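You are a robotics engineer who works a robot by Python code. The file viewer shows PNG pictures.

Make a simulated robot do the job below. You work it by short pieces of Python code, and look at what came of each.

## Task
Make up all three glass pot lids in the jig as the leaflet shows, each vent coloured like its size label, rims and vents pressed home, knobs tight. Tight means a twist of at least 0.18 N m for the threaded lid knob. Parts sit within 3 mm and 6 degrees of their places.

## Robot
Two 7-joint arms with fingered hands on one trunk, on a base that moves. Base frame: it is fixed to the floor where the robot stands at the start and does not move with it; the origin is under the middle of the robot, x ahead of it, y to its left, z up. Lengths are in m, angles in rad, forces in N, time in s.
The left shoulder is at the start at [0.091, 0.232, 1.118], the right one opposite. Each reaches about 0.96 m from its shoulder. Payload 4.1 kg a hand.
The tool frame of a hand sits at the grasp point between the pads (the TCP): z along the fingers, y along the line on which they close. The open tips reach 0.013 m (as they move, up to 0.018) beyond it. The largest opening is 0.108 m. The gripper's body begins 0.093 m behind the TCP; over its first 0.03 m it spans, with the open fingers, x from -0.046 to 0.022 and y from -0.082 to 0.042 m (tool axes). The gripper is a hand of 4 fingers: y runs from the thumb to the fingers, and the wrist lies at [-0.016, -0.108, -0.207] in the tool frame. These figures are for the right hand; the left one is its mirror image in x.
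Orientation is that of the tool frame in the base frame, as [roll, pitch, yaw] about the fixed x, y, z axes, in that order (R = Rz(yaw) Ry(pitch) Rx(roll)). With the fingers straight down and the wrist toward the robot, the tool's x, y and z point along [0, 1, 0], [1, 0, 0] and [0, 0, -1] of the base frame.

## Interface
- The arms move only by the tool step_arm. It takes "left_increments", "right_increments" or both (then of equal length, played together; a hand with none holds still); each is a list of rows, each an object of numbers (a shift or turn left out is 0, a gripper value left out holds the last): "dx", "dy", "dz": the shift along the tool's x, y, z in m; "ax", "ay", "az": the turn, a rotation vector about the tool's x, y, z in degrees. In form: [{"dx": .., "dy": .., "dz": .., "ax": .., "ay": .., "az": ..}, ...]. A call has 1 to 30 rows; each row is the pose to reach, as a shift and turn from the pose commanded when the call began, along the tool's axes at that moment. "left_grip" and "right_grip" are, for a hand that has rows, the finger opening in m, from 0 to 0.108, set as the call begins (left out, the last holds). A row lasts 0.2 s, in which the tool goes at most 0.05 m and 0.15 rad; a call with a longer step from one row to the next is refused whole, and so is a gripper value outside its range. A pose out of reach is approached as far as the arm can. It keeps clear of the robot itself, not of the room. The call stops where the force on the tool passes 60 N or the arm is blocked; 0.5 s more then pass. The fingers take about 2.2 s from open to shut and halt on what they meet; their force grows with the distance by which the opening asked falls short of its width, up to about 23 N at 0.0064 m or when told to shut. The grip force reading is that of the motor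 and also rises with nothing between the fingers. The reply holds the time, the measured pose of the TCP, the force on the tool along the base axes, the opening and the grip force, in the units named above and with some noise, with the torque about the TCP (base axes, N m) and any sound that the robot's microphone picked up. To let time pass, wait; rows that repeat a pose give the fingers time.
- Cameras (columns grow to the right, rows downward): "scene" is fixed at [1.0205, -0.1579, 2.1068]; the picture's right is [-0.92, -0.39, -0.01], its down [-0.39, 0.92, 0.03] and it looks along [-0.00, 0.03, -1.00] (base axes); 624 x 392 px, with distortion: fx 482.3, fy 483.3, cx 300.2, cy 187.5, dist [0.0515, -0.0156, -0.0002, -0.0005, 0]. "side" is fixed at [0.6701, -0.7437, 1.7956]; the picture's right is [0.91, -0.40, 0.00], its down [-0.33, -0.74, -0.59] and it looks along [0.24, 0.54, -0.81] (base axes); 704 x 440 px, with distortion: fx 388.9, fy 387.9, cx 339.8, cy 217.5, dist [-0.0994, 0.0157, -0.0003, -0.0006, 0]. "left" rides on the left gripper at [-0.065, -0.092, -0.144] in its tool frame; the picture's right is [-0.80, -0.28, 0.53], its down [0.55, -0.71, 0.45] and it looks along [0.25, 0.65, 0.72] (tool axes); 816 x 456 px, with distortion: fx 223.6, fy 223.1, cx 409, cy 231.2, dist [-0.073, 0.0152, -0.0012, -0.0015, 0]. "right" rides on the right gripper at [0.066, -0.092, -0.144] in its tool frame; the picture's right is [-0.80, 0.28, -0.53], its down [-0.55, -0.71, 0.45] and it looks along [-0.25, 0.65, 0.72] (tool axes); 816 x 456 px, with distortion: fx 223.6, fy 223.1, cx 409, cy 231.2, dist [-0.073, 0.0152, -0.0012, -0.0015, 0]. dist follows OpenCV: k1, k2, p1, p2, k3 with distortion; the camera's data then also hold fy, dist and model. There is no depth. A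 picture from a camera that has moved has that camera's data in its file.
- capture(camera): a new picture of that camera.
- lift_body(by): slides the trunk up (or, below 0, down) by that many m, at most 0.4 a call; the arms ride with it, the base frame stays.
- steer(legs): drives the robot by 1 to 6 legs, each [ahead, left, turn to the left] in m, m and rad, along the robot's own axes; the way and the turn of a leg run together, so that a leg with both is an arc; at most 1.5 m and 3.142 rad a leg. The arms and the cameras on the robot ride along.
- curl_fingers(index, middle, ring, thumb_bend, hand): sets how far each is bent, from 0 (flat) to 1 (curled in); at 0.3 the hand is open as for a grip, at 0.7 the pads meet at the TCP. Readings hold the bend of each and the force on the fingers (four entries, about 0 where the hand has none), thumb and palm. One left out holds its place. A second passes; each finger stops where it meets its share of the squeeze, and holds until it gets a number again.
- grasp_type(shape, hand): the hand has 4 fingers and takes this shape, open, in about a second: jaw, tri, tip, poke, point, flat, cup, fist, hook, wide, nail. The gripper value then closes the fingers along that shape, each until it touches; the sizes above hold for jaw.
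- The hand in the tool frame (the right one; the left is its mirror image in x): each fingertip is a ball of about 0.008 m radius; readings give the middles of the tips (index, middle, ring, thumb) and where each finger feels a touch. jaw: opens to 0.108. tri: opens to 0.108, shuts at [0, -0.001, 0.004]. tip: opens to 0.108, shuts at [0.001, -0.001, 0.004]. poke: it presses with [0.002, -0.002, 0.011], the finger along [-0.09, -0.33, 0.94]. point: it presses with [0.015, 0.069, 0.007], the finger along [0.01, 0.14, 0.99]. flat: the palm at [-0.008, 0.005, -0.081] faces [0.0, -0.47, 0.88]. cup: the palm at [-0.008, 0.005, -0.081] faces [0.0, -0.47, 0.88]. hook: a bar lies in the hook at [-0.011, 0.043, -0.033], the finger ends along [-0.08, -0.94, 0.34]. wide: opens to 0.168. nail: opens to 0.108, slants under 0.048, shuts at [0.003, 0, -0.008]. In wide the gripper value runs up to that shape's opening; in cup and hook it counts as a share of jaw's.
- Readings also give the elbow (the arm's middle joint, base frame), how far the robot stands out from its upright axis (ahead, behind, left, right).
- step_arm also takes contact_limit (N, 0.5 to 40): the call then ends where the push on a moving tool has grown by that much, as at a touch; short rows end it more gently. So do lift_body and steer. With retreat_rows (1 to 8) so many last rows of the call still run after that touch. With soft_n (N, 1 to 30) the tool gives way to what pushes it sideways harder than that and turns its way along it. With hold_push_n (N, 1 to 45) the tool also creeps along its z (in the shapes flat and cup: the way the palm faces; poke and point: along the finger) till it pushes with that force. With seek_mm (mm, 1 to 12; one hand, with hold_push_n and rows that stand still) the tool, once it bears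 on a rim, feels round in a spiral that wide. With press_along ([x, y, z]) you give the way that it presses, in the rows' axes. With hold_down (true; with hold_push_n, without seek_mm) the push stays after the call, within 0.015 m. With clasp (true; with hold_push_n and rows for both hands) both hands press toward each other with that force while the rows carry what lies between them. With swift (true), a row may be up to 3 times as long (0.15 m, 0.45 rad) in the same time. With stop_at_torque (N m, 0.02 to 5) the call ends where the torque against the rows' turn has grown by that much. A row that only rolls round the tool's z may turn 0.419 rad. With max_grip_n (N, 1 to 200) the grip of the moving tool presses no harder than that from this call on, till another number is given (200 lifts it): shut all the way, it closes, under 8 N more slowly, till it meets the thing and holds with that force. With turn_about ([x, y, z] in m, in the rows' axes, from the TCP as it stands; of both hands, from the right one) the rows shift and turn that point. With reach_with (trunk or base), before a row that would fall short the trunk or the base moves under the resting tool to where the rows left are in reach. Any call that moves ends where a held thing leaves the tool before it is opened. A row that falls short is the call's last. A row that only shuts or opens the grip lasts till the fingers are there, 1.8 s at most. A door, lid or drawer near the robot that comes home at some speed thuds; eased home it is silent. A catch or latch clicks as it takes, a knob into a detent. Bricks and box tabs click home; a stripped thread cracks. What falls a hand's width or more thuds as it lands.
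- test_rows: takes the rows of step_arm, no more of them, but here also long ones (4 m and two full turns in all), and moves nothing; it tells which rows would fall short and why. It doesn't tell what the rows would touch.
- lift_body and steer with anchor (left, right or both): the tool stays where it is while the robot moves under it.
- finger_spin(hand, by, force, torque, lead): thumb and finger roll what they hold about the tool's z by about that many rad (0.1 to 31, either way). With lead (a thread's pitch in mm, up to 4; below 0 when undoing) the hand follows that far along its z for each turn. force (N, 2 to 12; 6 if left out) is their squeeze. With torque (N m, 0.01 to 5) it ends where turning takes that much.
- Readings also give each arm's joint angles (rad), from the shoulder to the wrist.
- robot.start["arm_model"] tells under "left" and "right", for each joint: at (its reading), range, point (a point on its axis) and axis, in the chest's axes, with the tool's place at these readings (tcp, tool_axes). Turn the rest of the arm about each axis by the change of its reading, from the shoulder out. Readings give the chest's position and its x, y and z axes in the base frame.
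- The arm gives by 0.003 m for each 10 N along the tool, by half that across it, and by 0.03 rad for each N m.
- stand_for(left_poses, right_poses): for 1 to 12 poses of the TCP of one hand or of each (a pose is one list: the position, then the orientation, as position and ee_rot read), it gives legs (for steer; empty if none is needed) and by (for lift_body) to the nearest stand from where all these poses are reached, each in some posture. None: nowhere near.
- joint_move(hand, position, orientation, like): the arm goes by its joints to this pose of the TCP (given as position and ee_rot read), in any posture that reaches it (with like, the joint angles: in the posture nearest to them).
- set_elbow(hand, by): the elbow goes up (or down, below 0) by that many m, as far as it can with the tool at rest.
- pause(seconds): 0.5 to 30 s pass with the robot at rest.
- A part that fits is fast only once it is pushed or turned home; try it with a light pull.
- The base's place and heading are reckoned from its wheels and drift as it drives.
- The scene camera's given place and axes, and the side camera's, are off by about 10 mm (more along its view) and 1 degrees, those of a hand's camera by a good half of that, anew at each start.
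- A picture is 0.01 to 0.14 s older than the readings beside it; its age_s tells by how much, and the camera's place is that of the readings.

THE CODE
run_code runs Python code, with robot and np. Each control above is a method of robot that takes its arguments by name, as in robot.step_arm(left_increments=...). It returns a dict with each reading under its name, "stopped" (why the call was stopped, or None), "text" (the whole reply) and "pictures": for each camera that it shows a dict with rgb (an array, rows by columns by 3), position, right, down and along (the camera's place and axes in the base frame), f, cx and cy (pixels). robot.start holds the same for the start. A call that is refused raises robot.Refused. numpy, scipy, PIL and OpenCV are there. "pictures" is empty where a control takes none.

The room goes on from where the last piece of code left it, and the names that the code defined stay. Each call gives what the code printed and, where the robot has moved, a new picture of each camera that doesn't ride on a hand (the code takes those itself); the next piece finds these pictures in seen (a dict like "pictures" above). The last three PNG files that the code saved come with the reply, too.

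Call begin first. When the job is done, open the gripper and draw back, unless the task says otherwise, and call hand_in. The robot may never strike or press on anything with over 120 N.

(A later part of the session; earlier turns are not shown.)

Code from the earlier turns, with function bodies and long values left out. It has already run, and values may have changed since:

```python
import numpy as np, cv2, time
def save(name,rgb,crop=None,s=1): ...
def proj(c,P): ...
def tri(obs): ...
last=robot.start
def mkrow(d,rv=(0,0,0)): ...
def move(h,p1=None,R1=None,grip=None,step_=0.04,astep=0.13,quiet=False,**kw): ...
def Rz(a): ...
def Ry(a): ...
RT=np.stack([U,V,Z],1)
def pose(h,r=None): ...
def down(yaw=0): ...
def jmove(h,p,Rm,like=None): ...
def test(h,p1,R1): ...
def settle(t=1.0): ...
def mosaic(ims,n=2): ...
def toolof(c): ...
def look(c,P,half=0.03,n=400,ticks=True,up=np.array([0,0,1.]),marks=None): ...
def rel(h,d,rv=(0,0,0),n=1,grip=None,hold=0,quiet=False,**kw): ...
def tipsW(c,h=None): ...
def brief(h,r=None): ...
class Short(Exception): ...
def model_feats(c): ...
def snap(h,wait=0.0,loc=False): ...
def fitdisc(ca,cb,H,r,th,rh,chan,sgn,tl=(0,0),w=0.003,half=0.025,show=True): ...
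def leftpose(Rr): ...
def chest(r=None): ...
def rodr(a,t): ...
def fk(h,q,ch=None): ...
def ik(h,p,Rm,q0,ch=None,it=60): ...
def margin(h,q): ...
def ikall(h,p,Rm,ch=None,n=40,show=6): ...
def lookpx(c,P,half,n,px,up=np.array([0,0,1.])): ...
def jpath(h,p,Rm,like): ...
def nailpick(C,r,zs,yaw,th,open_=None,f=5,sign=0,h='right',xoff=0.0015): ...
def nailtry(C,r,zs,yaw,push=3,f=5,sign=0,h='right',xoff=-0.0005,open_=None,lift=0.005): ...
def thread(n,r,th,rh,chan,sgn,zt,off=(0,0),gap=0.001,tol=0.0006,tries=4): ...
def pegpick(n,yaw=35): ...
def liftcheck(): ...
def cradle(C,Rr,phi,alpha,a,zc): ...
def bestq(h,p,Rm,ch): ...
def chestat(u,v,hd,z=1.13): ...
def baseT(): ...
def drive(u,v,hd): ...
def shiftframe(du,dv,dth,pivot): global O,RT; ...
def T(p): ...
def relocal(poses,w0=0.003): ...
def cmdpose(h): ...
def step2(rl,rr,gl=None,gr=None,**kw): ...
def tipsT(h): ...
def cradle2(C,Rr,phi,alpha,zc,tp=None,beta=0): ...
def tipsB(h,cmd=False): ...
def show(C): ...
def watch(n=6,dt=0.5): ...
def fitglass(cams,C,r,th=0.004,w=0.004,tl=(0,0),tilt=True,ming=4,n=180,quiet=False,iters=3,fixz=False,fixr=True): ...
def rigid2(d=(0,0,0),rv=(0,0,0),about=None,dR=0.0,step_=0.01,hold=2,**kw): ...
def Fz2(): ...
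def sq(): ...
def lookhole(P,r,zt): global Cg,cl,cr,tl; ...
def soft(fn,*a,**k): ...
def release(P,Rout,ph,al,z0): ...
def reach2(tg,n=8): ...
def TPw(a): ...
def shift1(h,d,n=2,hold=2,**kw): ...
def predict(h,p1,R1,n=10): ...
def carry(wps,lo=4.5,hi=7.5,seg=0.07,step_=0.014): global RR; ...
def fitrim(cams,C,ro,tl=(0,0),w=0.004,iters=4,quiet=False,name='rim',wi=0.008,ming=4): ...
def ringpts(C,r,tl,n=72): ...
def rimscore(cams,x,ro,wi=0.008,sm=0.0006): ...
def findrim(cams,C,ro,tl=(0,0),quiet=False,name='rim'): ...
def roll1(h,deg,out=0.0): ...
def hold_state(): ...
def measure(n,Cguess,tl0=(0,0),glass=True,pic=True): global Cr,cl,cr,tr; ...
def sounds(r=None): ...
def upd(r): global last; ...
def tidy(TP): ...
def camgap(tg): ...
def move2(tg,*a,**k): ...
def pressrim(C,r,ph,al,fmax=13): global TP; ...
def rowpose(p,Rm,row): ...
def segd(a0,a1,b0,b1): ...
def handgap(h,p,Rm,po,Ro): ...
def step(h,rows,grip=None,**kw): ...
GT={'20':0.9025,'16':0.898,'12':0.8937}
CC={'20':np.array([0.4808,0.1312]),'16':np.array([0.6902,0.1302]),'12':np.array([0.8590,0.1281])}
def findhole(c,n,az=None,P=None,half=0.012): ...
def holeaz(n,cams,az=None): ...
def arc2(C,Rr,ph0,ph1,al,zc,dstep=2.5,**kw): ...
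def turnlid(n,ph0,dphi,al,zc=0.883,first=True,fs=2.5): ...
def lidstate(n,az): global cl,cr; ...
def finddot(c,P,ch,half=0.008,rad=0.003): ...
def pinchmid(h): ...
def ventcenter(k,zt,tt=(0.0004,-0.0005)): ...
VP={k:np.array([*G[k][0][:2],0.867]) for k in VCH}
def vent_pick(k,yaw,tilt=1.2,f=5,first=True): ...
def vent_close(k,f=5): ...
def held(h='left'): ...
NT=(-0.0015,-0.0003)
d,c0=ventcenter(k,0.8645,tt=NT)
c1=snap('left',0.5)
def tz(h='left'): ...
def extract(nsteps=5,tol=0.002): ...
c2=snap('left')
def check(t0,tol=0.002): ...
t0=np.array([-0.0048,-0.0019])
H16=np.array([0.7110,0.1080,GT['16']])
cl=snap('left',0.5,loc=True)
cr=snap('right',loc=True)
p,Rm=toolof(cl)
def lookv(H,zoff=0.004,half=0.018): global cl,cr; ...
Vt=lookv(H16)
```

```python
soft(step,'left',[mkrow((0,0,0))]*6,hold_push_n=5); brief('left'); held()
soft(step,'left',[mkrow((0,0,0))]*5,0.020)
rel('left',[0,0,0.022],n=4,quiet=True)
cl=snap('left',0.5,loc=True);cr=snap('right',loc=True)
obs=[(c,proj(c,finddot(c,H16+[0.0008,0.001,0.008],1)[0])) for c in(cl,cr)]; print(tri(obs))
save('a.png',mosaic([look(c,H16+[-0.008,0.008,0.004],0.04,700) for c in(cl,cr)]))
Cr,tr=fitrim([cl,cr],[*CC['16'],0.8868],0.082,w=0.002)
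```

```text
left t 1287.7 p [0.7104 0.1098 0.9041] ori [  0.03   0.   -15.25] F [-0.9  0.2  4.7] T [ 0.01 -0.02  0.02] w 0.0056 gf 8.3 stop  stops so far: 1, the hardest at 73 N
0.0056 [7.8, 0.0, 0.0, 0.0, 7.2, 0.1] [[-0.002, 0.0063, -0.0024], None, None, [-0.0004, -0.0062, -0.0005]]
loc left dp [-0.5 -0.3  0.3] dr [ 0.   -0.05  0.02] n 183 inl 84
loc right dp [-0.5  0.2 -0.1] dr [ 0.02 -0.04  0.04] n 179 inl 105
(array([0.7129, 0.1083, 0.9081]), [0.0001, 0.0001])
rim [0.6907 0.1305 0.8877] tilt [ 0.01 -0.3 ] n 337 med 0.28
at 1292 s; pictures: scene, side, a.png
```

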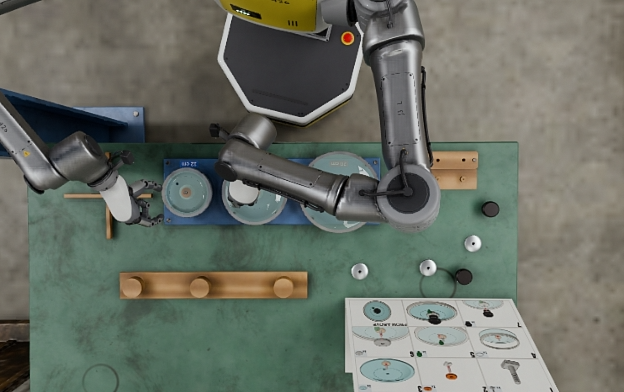

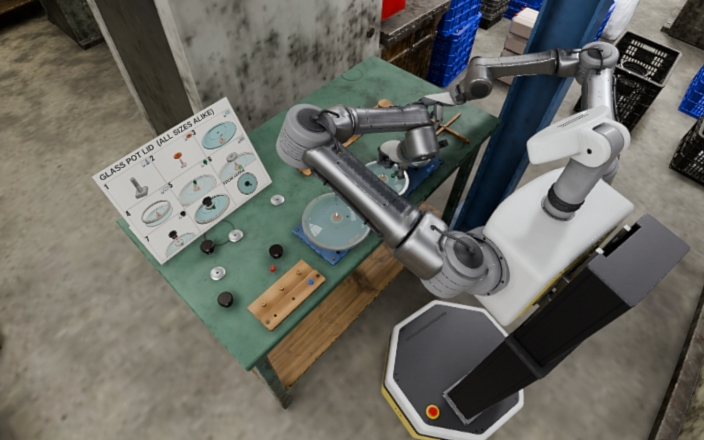

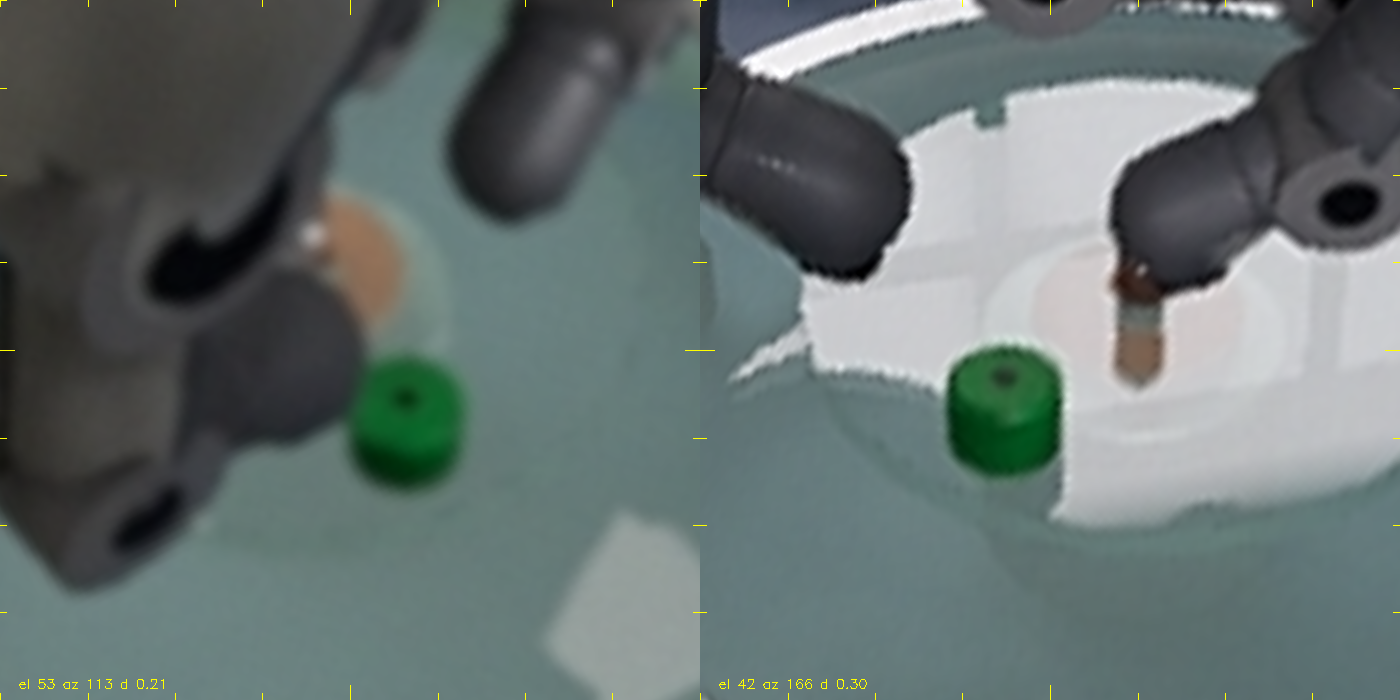

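```python
rel('left',[0,0,0.04],n=2,quiet=True)
move('left',[0.42,0.09,0.96],down(-5),quiet=True)
k='v2'
move('left',[VP[k][0],VP[k][1],0.94],down(3),quiet=True)
move('left',[VP[k][0]-0.0015,VP[k][1],0.885],down(3),quiet=True)
move('right',[1.085,0.11,0.945],Rz(-15)@Ry(25)@down(0),quiet=True); print('elbow',T(np.array(last['right_elbow'])),fk('right',last['right_joint angles'])[2][4:6])
d,c=ventcenter(k,0.866,tt=NT)
rel('left',d,n=5,contact_limit=2,quiet=True)
for i in range(4):
    d,c=ventcenter(k,0.863,tt=NT)
    if np.linalg.norm(d[:2])<0.0008 and i>0: break
    rel('left',d*[0.6,0.6,0.7],hold=1,quiet=True,contact_limit=2)
step('left',[mkrow((0,0,0))]*8,hold_push_n=1.5);brief('left');held()
d,c0=ventcenter(k,0.863,tt=NT); zr=toolof(c0)[0][2]; print(zr)
rel('left',[d[0]*0.6,d[1]*0.6,0.0030],n=2,hold=1,quiet=True)
for i in range(3):
    d,c0=ventcenter(k,zr+0.002,tt=NT)
    if np.linalg.norm(d[:2])<0.001 and abs(d[2])<0.001: break
    rel('left',d*0.6,hold=1,quiet=True)
step('left',[mkrow((0,0,0))]*6,0.0,max_grip_n=8);brief('left');held();print(tipsT('left'))
c1=snap('left',0.5); held()
rel('left',[0,0,0.003],n=2,hold=2,quiet=True); held(); print(RT.T@np.array(last['left_mean force']))
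c2=snap('left',0.5); held()
save('a.png',mosaic([look(q,VP[k],0.025,500,marks=tipsW(q)[[0,3]]) for q in(c0,c1,c2)],3))
```

```text
left t 1296.2 p [0.4177 0.0897 0.9591] ori [-0.09  0.11 -5.11] F [-0.2 -0.3 -0.2] T [-0.02 -0.01 -0.02] w 0.0205 gf 0.0 stop  left hand out of reach, approached as far as the arm can: row 1 (row 1: joint 3, 4 at its end (1 is at the shoulder); short by 0.033 m and 0.035 rad) stops so far: 1, the hardest at 73 N
[2.546, 1.583, -2.58, 2.52, -2.068, 0.979, -1.532]
Traceback (most recent call last):
  File "code193", line 4, in <module>
    move('left',[VP[k][0],VP[k][1],0.94],down(3),quiet=True)
    ~~~~^^^^^^^^^^^^^^^^^^^^^^^^^^^^^^^^^^^^^^^^^^^^^^^^^^^^
  File "code4", line 33, in move
    r=step(h,rows,grip,**kw)
  File "code167", line 20, in step
    return _step(h,rows,grip,**kw)
  File "code47", line 8, in step
    brief(h); print(r[h+'_joint angles']); raise Short('fell short')
                                           ^^^^^^^^^^^^^^^^^^^^^^^^^
Short: fell short
at 1296 s; pictures: scene, side
```

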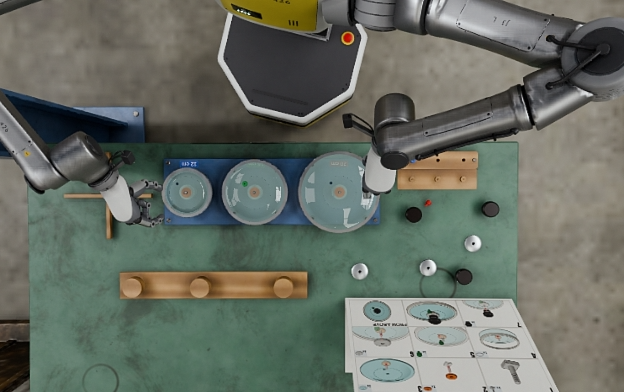

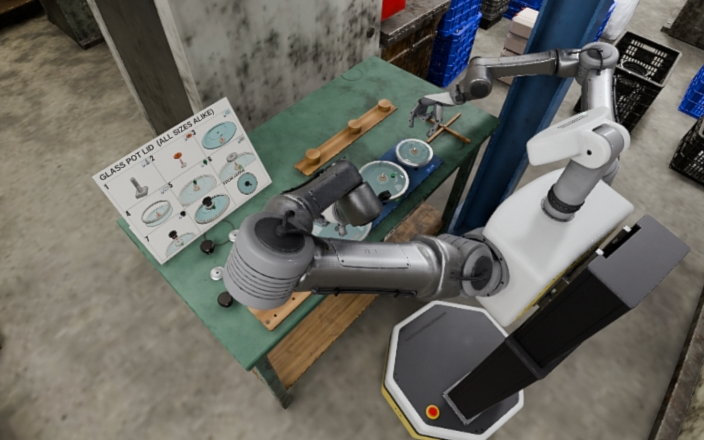

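```python
print(test('left',np.array([0.40,0.19,0.98]),down(0))[:300])
move('left',[0.40,0.19,0.98],down(0),quiet=True); print(last['left_joint angles'])
jmove('left',np.array([0.31,0.13,0.97]),down(5),like=[1.5,1.9,-1.5,2.3,-2.0,0.9,-1.9]); print(last['left_joint angles'],T(np.array(last['left_elbow'])))
print(test('left',np.array([VP[k][0],VP[k][1],0.862]),down(8))[:300])
```

```text
every row is in reach
left fingertips at the last pose, as now bent (base frame): [[0.836, -0.1, 0.99], [0.835, -0.125, 1.033], [0.82, -0.135, 1.042], [0.849, -0.135, 0.991]]
[2.257, 1.632, -2.257, 2.213, -1.902, 1.002, -1.81]
left t 1299.3 p [0.3092 0.1301 0.9696] ori [-0.03 -0.23  4.8 ] F [ 0.6  0.3 -0.1] T [-0.04  0.03 -0.02] w 0.0205 gf 0.0 stop  stops so far: 1, the hardest at 73 N
[1.532, 2.039, -1.524, 2.354, -1.901, 1.059, -1.998] [ 0.0446 -0.1759  1.2592]
left hand would fall short: row 2 (row 2: joint 3, 4 at its end (1 is at the shoulder); short by 0.01 m and 0.0 rad; another posture of the arm reaches the last pose; with reach_with the robot looks for a place from which the rows are in reach)
left fingertips at the last pose, as now bent (base fra
at 1299 s; pictures: scene, side
```

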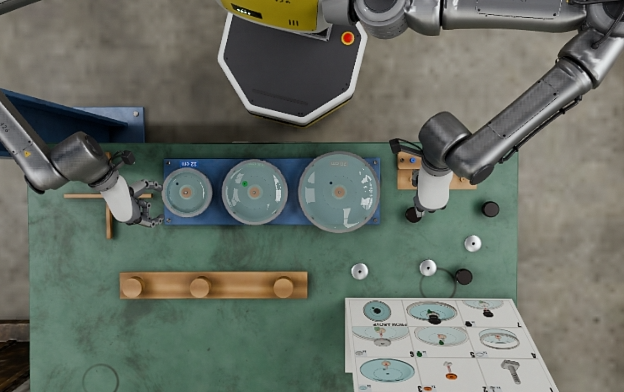

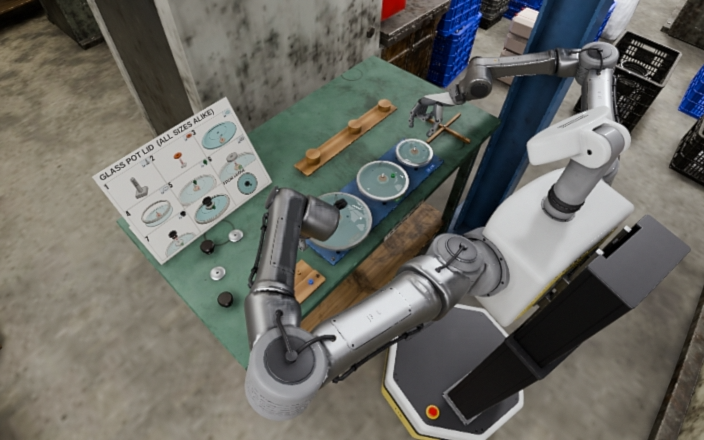

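```python
for yw in(-15,-25,-35): print(yw,test('left',np.array([VP[k][0],VP[k][1],0.862]),down(yw))[:120].replace('\n',' '))
YW=-30
move('left',[VP[k][0],VP[k][1]+0.03,0.95],down(YW),quiet=True)
move('left',[VP[k][0]-0.0013,VP[k][1]+0.0007,0.885],down(YW),quiet=True); print(last['left_joint angles'])
move('right',[1.085,0.11,0.945],Rz(-15)@Ry(25)@down(0),quiet=True); print('elbow',T(np.array(last['right_elbow'])),fk('right',last['right_joint angles'])[2][4:6])
d,c=ventcenter(k,0.866,tt=NT)
rel('left',d,n=5,contact_limit=2,quiet=True)
for i in range(4):
    d,c=ventcenter(k,0.863,tt=NT)
    if np.linalg.norm(d[:2])<0.0008 and i>0: break
    rel('left',d*[0.6,0.6,0.7],hold=1,quiet=True,contact_limit=2)
step('left',[mkrow((0,0,0))]*8,hold_push_n=1.5);brief('left');held()
d,c0=ventcenter(k,0.863,tt=NT); zr=toolof(c0)[0][2]; print(zr)
rel('left',[d[0]*0.6,d[1]*0.6,0.0030],n=2,hold=1,quiet=True)
for i in range(3):
    d,c0=ventcenter(k,zr+0.002,tt=NT)
    if np.linalg.norm(d[:2])<0.001 and abs(d[2])<0.001: break
    rel('left',d*0.6,hold=1,quiet=True)
step('left',[mkrow((0,0,0))]*6,0.0,max_grip_n=8);brief('left');held();print(tipsT('left'))
c1=snap('left',0.5); held()
rel('left',[0,0,0.003],n=2,hold=2,quiet=True); held(); print(RT.T@np.array(last['left_mean force']))
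c2=snap('left',0.5); held()
save('a.png',mosaic([look(q,VP[k],0.025,500,marks=tipsW(q)[[0,3]]) for q in(c0,c1,c2)],3))
```

```text
-15 every row is in reach left fingertips at the last pose, as now bent (base frame): [[0.795, -0.263, 0.87], [0.788, -0.286
-25 every row is in reach left fingertips at the last pose, as now bent (base frame): [[0.799, -0.263, 0.87], [0.787, -0.285
-35 every row is in reach left fingertips at the last pose, as now bent (base frame): [[0.802, -0.264, 0.87], [0.787, -0.283
left t 1300.8 p [0.2939 0.0902 0.9516] ori [ -0.38   0.46 -26.66] F [-0.7 -0.2 -0.7] T [ 0.02 -0.03 -0.01] w 0.0205 gf 0.1 stop  left hand out of reach, approached as far as the arm can: row 5 (row 5: joint 7 at its end (1 is at the shoulder); short by 0.005 m and 0.052 rad) stops so far: 1, the hardest at 73 N
[1.388, 2.238, -1.651, 2.299, -1.492, 0.602, -3.002]
Traceback (most recent call last):
  File "code195", line 3, in <module>
    move('left',[VP[k][0],VP[k][1]+0.03,0.95],down(YW),quiet=True)
    ~~~~^^^^^^^^^^^^^^^^^^^^^^^^^^^^^^^^^^^^^^^^^^^^^^^^^^^^^^^^^^
  File "code4", line 33, in move
    r=step(h,rows,grip,**kw)
  File "code167", line 20, in step
    return _step(h,rows,grip,**kw)
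  File "code47", line 8, in step
    brief(h); print(r[h+'_joint angles']); raise Short('fell short')
                                           ^^^^^^^^^^^^^^^^^^^^^^^^^
Short: fell short
at 1301 s; pictures: scene, side
```

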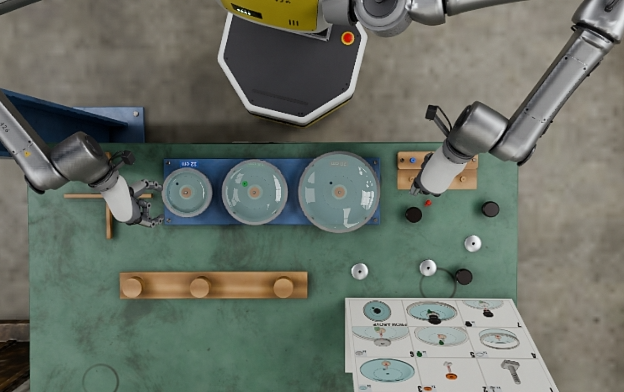

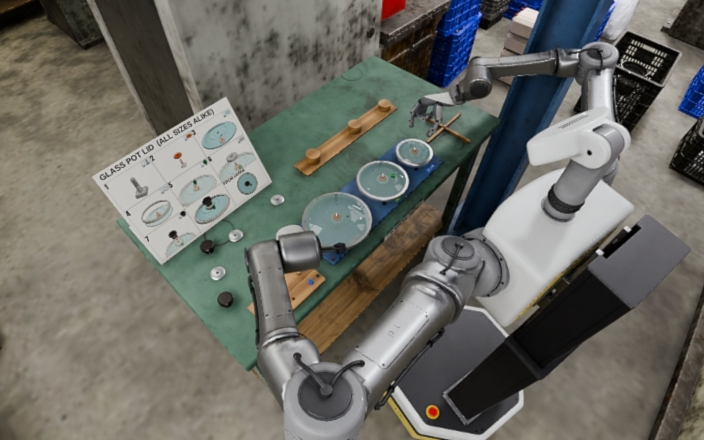

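```python
YW=-12
move('left',[VP[k][0],VP[k][1]+0.02,0.93],down(YW),quiet=True)
print(test('left',np.array([VP[k][0],VP[k][1],0.862]),down(YW))[:120])
move('left',[VP[k][0]-0.0014,VP[k][1]+0.0003,0.885],down(YW),quiet=True); print(last['left_joint angles'])
move('right',[1.085,0.11,0.945],Rz(-15)@Ry(25)@down(0),quiet=True); print('elbow',T(np.array(last['right_elbow'])),fk('right',last['right_joint angles'])[2][4:6])
d,c=ventcenter(k,0.866,tt=NT)
rel('left',d,n=5,contact_limit=2,quiet=True)
for i in range(4):
    d,c=ventcenter(k,0.863,tt=NT)
    if np.linalg.norm(d[:2])<0.0008 and i>0: break
    rel('left',d*[0.6,0.6,0.7],hold=1,quiet=True,contact_limit=2)
step('left',[mkrow((0,0,0))]*8,hold_push_n=1.5);brief('left');held()
d,c0=ventcenter(k,0.863,tt=NT); zr=toolof(c0)[0][2]; print(zr)
rel('left',[d[0]*0.6,d[1]*0.6,0.0030],n=2,hold=1,quiet=True)
for i in range(3):
    d,c0=ventcenter(k,zr+0.002,tt=NT)
    if np.linalg.norm(d[:2])<0.001 and abs(d[2])<0.001: break
    rel('left',d*0.6,hold=1,quiet=True)
step('left',[mkrow((0,0,0))]*6,0.0,max_grip_n=8);brief('left');held();print(tipsT('left'))
c1=snap('left',0.5); held()
rel('left',[0,0,0.003],n=2,hold=2,quiet=True); held(); print(RT.T@np.array(last['left_mean force']))
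c2=snap('left',0.5); held()
save('a.png',mosaic([look(q,VP[k],0.025,500,marks=tipsW(q)[[0,3]]) for q in(c0,c1,c2)],3))
```

```text
every row is in reach
left fingertips at the last pose, as now bent (base frame): [[0.798, -0.262, 0.87], [0.791, -0.286
[1.356, 2.196, -1.749, 2.473, -2.133, 0.627, -2.201]
elbow [ 1.2323 -0.335   1.2199] [[ 1.25   -0.2315  1.1899]
 [ 1.1572 -0.0258  1.1291]]
dot [0.2931 0.0571 0.867 ] -14.7 offset [ -2.9   0.7 -19.4]
dot [0.2925 0.0576 0.867 ] -18.7 offset [-1.5  1.6 -2.7]
dot [0.2931 0.0567 0.867 ] -17.4 offset [-0.6  0.1 -0.2]
left t 1309.6 p [0.292  0.0568 0.8612] ori [  0.09  -0.06 -12.1 ] F [-0.   1.4  1.6] T [ 0.02 -0.02  0.01] w 0.0204 gf 0.0 stop  stops so far: 1, the hardest at 73 N
0.0204 [1.8, 0.1, 0.0, 0.1, 0.0, 0.0] [[-0.006, 0.0151, 0.0011], None, None, None]
dot [0.2923 0.0572 0.867 ] -16.4 offset [-1.4  0.7  1.6]
0.8614159872722875
dot [0.2929 0.0572 0.867 ] -17.2 offset [-0.4  1.   0.5]
dot [0.2928 0.0563 0.867 ] -18.2 offset [-0.3 -0.2  0.5]
left t 1314.7 p [0.2922 0.0571 0.8627] ori [  0.09  -0.06 -12.1 ] F [ 0.4 -0.4  1.8] T [-0.03 -0.01  0.  ] w 0.0072 gf 4.8 stop  stops so far: 1, the hardest at 73 N
0.0072 [3.8, 0.1, 0.1, 0.0, 4.6, 0.0] [[-0.003, 0.0057, -0.0034], None, None, [-0.0022, -0.0067, -0.004]]
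(array([-0.0036,  0.0108, -0.0072]), array([-0.002 , -0.0118, -0.0093]))
0.0072 [3.7, 0.0, 0.0, 0.0, 4.7, 0.0] [[-0.003, 0.0067, -0.0037], None, None, [-0.0023, -0.0066, -0.0039]]
0.0056 [5.7, 0.1, 0.0, 0.1, 5.8, 0.0] [[-0.0018, 0.0053, -0.0012], None, None, [-0.0027, -0.0062, -0.0011]]
[-0.4556  0.0542  0.06  ]
0.0048 [2.4, 0.0, 0.1, 0.0, 2.6, 0.1] [[-0.0028, 0.0058, -0.0013], None, None, [-0.0005, -0.0059, -0.001]]
at 1317 s; pictures: scene, side, a.png
```

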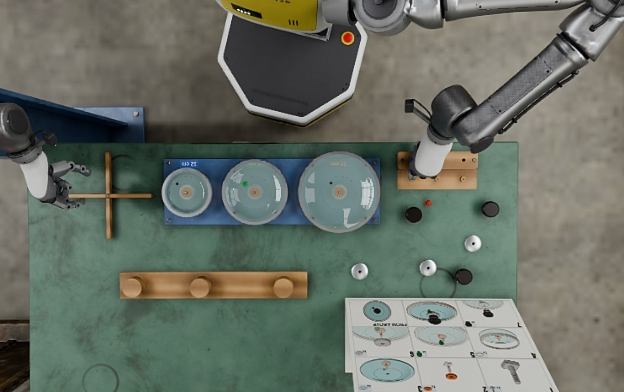

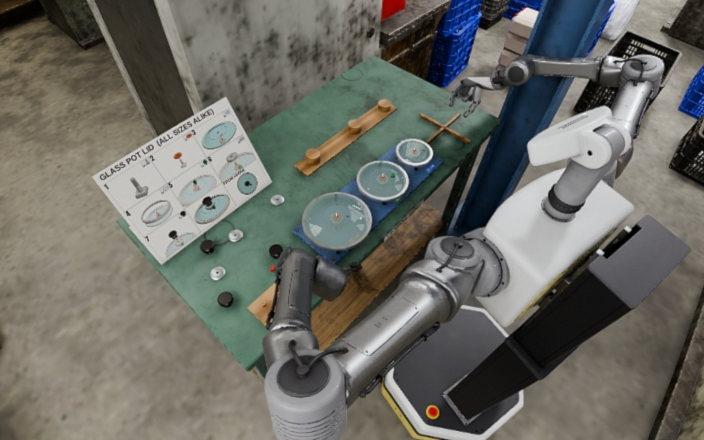

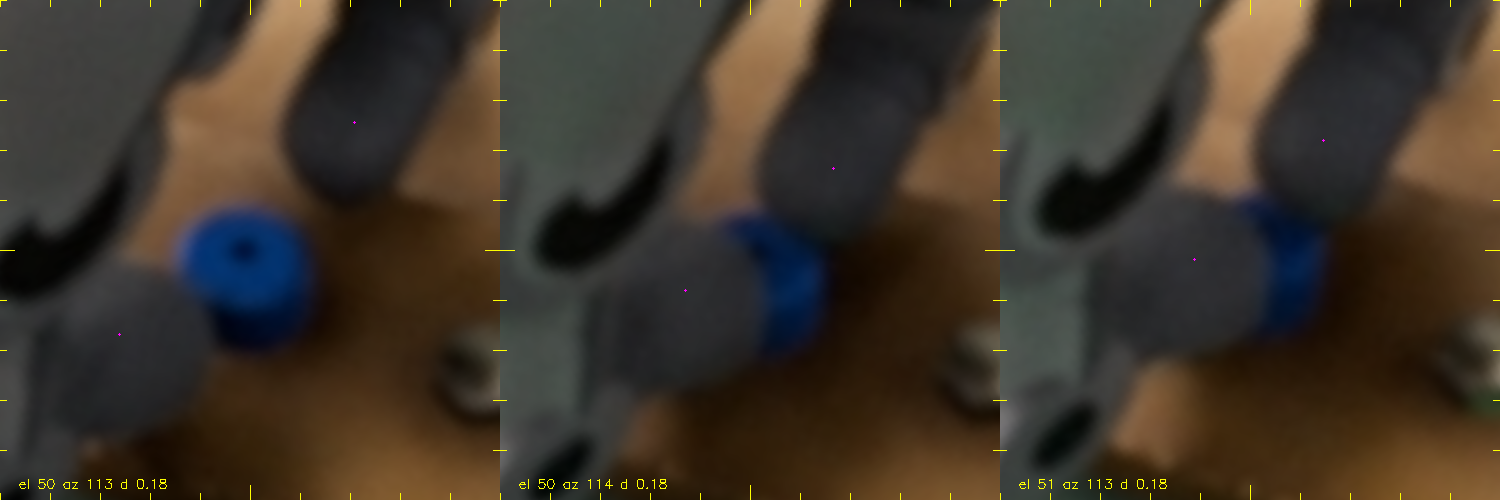

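```python
if extract(4):
    for i in range(3): settle(1.5); held()
c2=snap('left')
save('a.png',look(c2,VP[k]+[0,0,0.008],0.025,600,marks=tipsW(c2)[[0,3]])); brief('left')
```

```text
[-0.4  0.3 -0. ] 0.0049 [3.7, 0.0, 0.1, 0.0, 3.3, 0.0] [[-0.0016, 0.0074, -0.0006], None, None, [-0.0022, -0.0059, -0.0012]]
[0.2 0.2 0. ] 0.0049 [3.6, 0.1, 0.0, 0.0, 3.3, 0.1] [[-0.0019, 0.0075, -0.0004], None, None, [-0.0021, -0.0063, -0.0015]]
[-0.1 -0.1  0.2] 0.0044 [3.2, 0.0, 0.0, 0.0, 3.1, 0.1] [[-0.0017, 0.0065, -0.0003], None, None, [-0.0021, -0.0054, -0.0014]]
[-0.1  0.   0. ] 0.0043 [3.3, 0.0, 0.0, 0.0, 3.1, 0.0] [[-0.0019, 0.0074, 0.0007], None, None, [-0.0023, -0.0056, -0.0012]]
contacts moved
left t 1322.2 p [0.2923 0.0581 0.8745] ori [  0.09  -0.06 -12.1 ] F [ 0.4 -0.2  0.4] T [ 0.   -0.02  0.  ] w 0.0043 gf 3.9 stop  stops so far: 1, the hardest at 73 N
at 1322 s; pictures: scene, side, a.png
```

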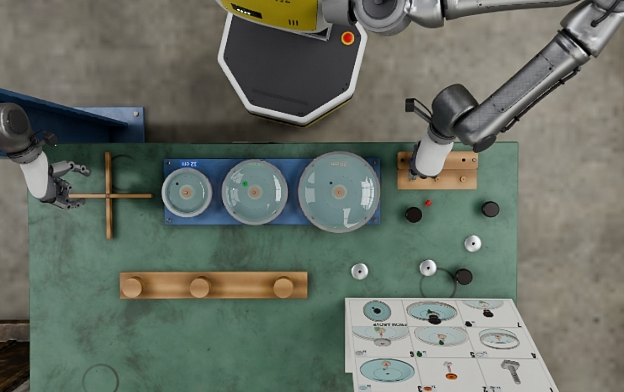

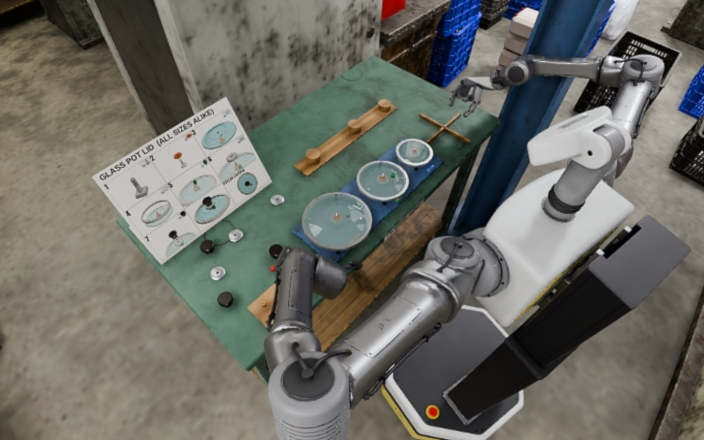

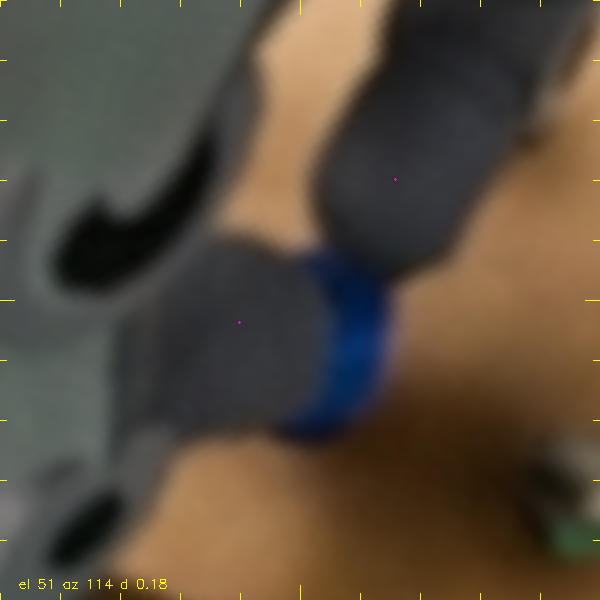

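```python
for i in range(4): settle(1.5); held()
c3=snap('left')
p2,R2=toolof(c2);p3,R3=toolof(c3)
save('a.png',mosaic([look(c2,p2,0.02,600),look(c3,p3,0.02,600)]))
```

```text
0.0031 [3.8, 0.0, 0.0, 0.0, 3.4, 0.0] [[-0.002, 0.0057, -0.0001], None, None, [-0.002, -0.0058, 0.0006]]
0.0027 [3.6, 0.0, 0.0, 0.0, 3.1, 0.1] [[-0.0021, 0.0062, 0.0002], None, None, [-0.0025, -0.0065, 0.0004]]
0.0051 [3.9, 0.0, 0.0, 0.1, 3.6, 0.0] [[-0.0024, 0.0063, 0.0004], None, None, [-0.0019, -0.0058, -0.0011]]
0.0023 [3.5, 0.0, 0.0, 0.0, 3.3, 0.0] [[-0.0021, 0.0057, 0.0002], None, None, [-0.002, -0.0057, -0.0006]]
at 1328 s; pictures: scene, side, a.png
```

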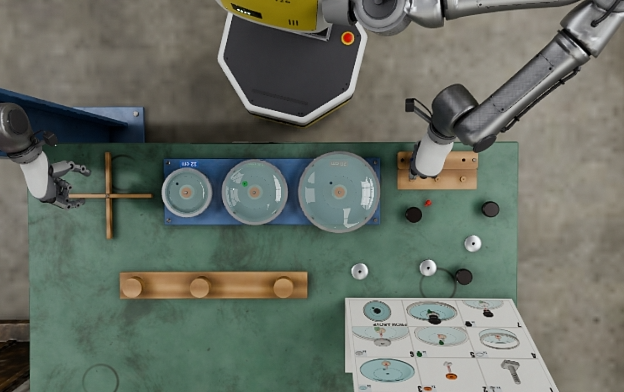

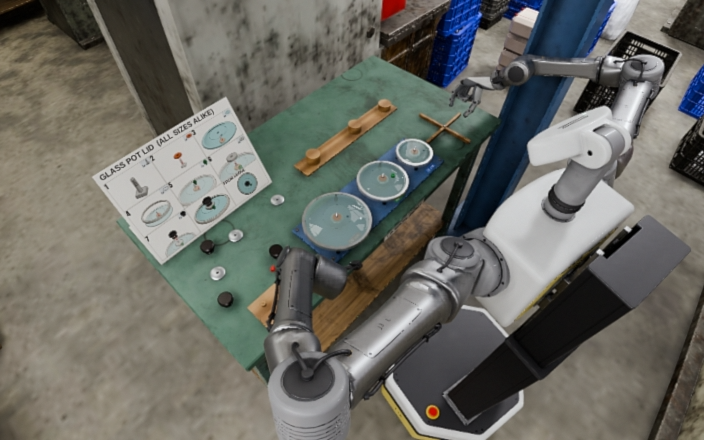

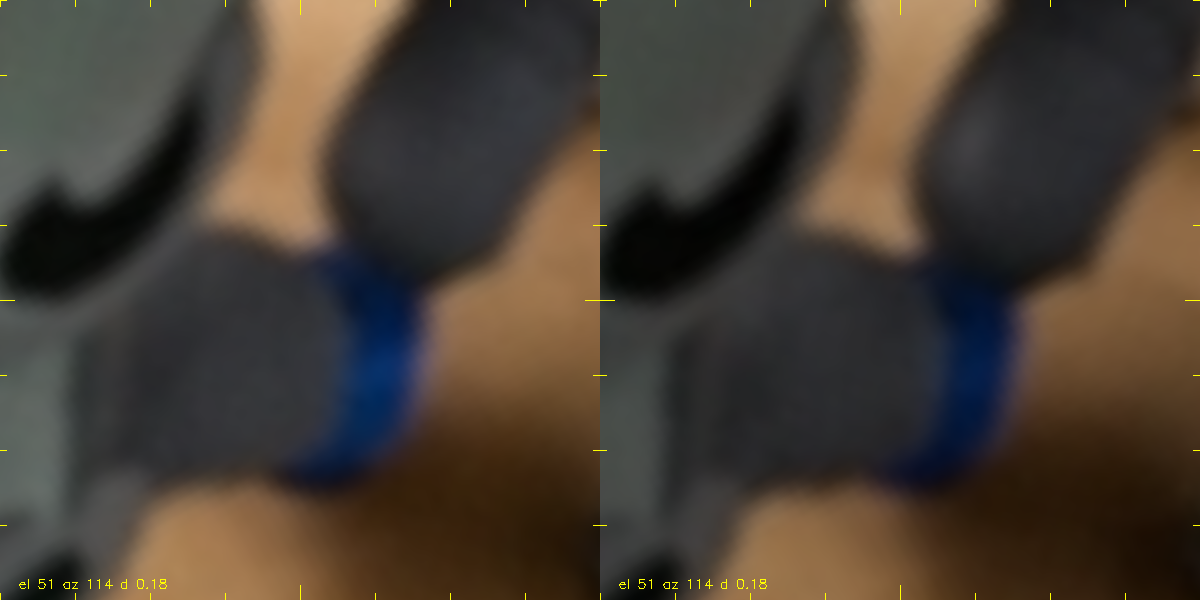

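```python
t0=np.array([0.0,-0.0003])
rel('left',[0.0,0.05,0.035],n=4,quiet=True); check(t0,0.0028)
move('left',[0.36,0.175,0.925],down(-8),quiet=True,step_=0.03); check(t0,0.0028)
move('left',[0.62,0.18,0.928],down(-14),quiet=True,step_=0.035); check(t0,0.0028)
move('left',[0.895,0.16,0.926],down(-24),quiet=True,step_=0.035); check(t0,0.0028)
H12=np.array([0.8814,0.1070,0.8945])
move('left',[H12[0]-0.0018,H12[1]+0.0008,0.9155],down(-24),quiet=True,step_=0.02); check(t0,0.0028)
Vt=lookv(H12,0.007,0.022)
```

```text
0.0025 [3.4, 0.1, 0.0, 0.0, 3.1, 0.1] [[-0.0021, 0.0057, 0.0002], None, None, [-0.0016, -0.0067, -0.0004]]
0.0028 [3.6, 0.0, 0.0, 0.0, 3.4, 0.0] [[-0.0025, 0.0056, 0.0005], None, None, [-0.0015, -0.0071, 0.0004]]
0.0025 [3.3, 0.1, 0.1, 0.0, 3.1, 0.0] [[-0.0019, 0.0068, 0.0006], None, None, [-0.0025, -0.0063, 0.0002]]
0.0037 [3.1, 0.0, 0.0, 0.1, 3.2, 0.0] [[-0.0011, 0.0051, 0.0001], None, None, [-0.0018, -0.0054, -0.0011]]
0.004 [3.5, 0.0, 0.1, 0.0, 3.3, 0.0] [[-0.0015, 0.0056, -0.0005], None, None, [-0.0019, -0.0058, 0.0001]]
loc left dp [-0.6  0.  -0.7] dr [-0.01  0.01 -0.03] n 120 inl 65
loc right dp [0.2 0.7 0.1] dr [ 0.03 -0.01 -0.02] n 95 inl 43
tool [0.8796 0.1069 0.9181] tip [0.8812 0.1062 0.9061] off [-0.2 -0.8 11.6]
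0.004 [3.4, 0.0, 0.1, 0.0, 3.3, 0.0] [[-0.0031, 0.0055, -0.0005], None, None, [-0.0028, -0.0064, 0.0003]]
at 1338 s; pictures: scene, side, a.png
```

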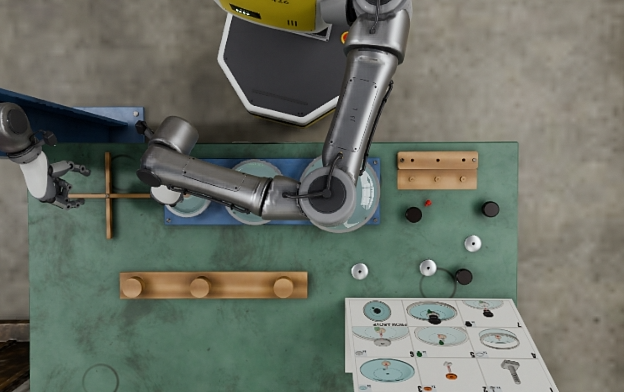

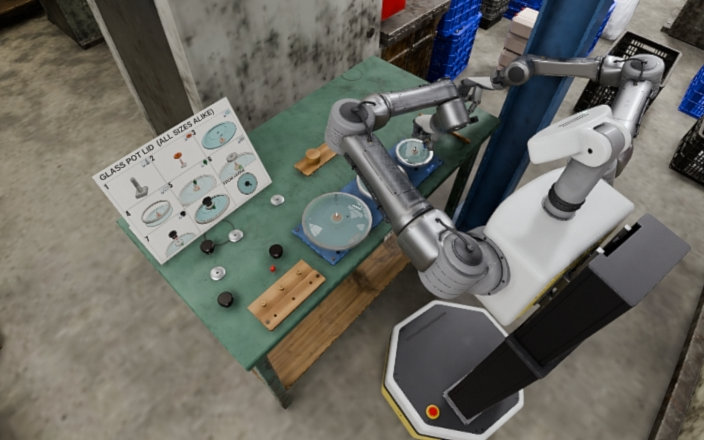

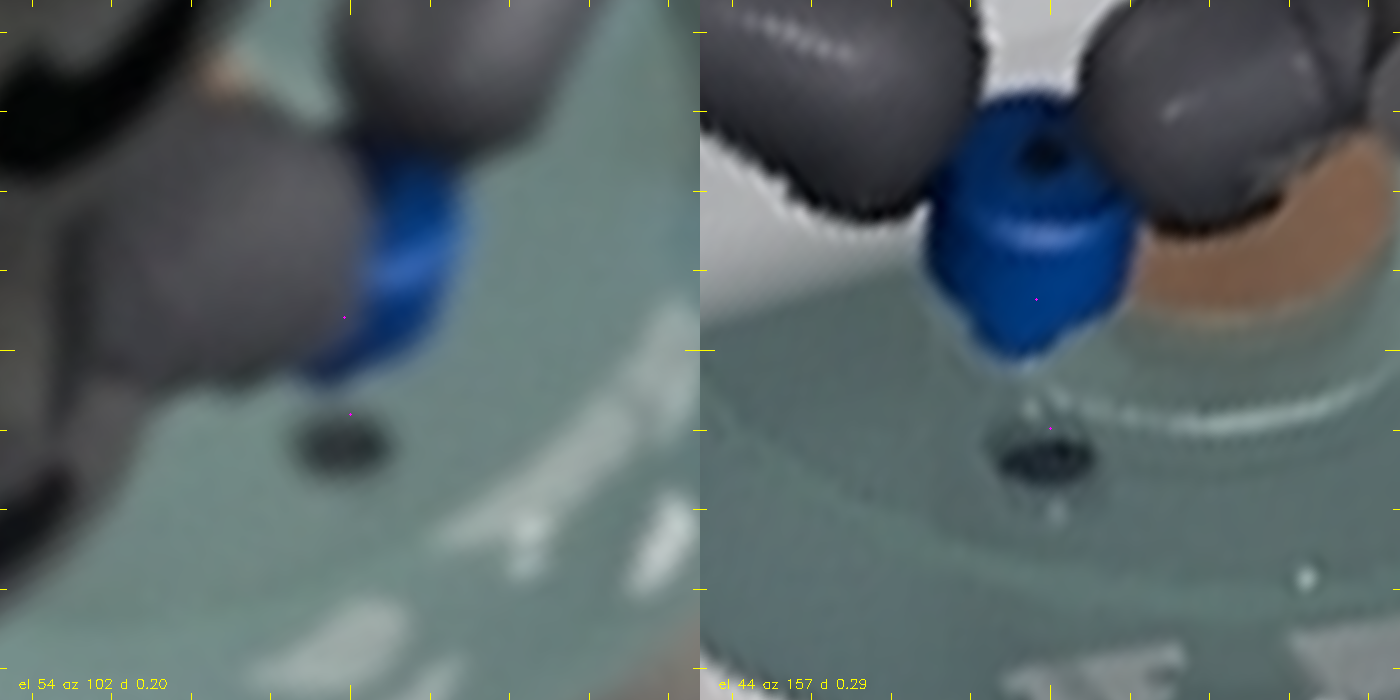

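```python
import inspect
print(pose('left'))
print(held())
```

```text
(array([0.88  , 0.1073, 0.9188]), array([[-0.9134,  0.4071, -0.0051],
       [ 0.4071,  0.9134, -0.0017],
       [ 0.004 , -0.0036, -1.    ]]))
0.004 [3.4, 0.0, 0.1, 0.0, 3.3, 0.0] [[-0.0031, 0.0055, -0.0005], None, None, [-0.0028, -0.0064, 0.0003]]
None
at 1338 s; pictures: none, as the robot has not moved
```

```python
t0=tz()
rel('left',[0.0009,0.0017,-0.006],n=3)
check(t0)
Vt=lookv(H12,0.005,0.018)
```

```text
left t 1339.3 p [0.8815 0.11   0.9102] ori [ -0.21   0.23 -24.03] F [-0.1  0.1 -0.6] T [ 0.01 -0.    0.  ] w 0.0031 gf 4.0 stop  stops so far: 1, the hardest at 73 N
0.0031 [3.2, 0.1, 0.0, 0.0, 3.2, 0.0] [[-0.0027, 0.0059, 0.0007], None, None, [-0.002, -0.0055, -0.0005]]
loc left dp [-0.8 -0.1 -0.9] dr [ 0.01  0.01 -0.02] n 119 inl 66
loc right dp [0.5 0.7 0.1] dr [ 0.02  0.01 -0.  ] n 88 inl 44
tool [0.8812 0.1094 0.9102] tip [0.8828 0.1087 0.8982] off [1.4 1.7 3.7]
0.0036 [3.2, 0.0, 0.0, 0.1, 3.2, 0.0] [[-0.0012, 0.0053, -0.0004], None, None, [-0.0023, -0.0055, -0.0018]]
at 1340 s; pictures: scene, side, a.png
```

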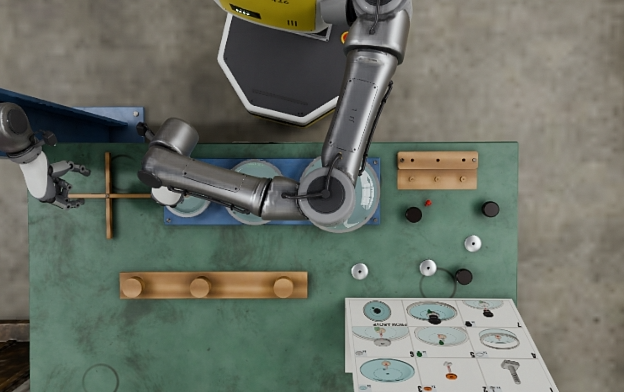

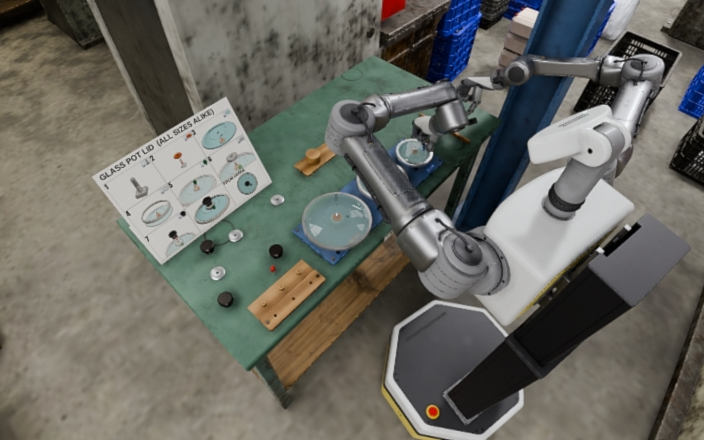

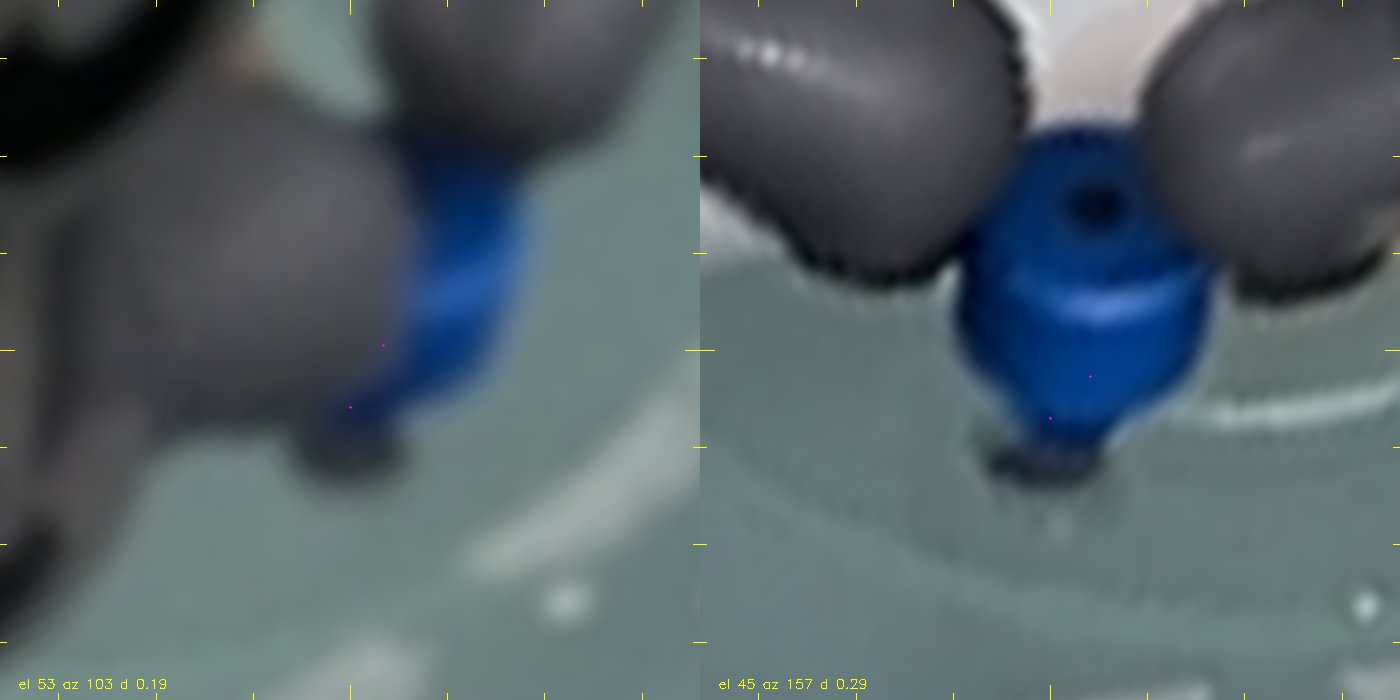

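```python
r=soft(rel,'left',[-0.0011,-0.0012,-0.004],n=4,contact_limit=2)
held()
Vt=lookv(H12,0.005,0.018)
```

```text
left t 1341.1 p [0.881  0.1077 0.9066] ori [ -0.21   0.23 -24.03] F [ 0.7 -0.1 -1.4] T [-0.   -0.03  0.06] w 0.003 gf 3.4 stop  stops so far: 1, the hardest at 73 N
0.003 [3.2, 0.1, 0.0, 0.0, 3.1, 0.0] [[-0.0017, 0.0056, -0.0006], None, None, [-0.0021, -0.007, -0.0013]]
loc left dp [-0.5 -0.  -0.3] dr [ 0.02 -0.01 -0.01] n 111 inl 58
loc right dp [0.9 0.5 0.6] dr [ 0.04  0.01 -0.01] n 100 inl 42
tool [0.88   0.1083 0.9059] tip [0.8816 0.1076 0.8939] off [ 0.2  0.6 -0.6]
0.003 [3.2, 0.0, 0.1, 0.0, 3.0, 0.0] [[-0.0023, 0.006, 0.0007], None, None, [-0.0026, -0.0054, -0.0004]]
at 1342 s; pictures: scene, side, a.png
```

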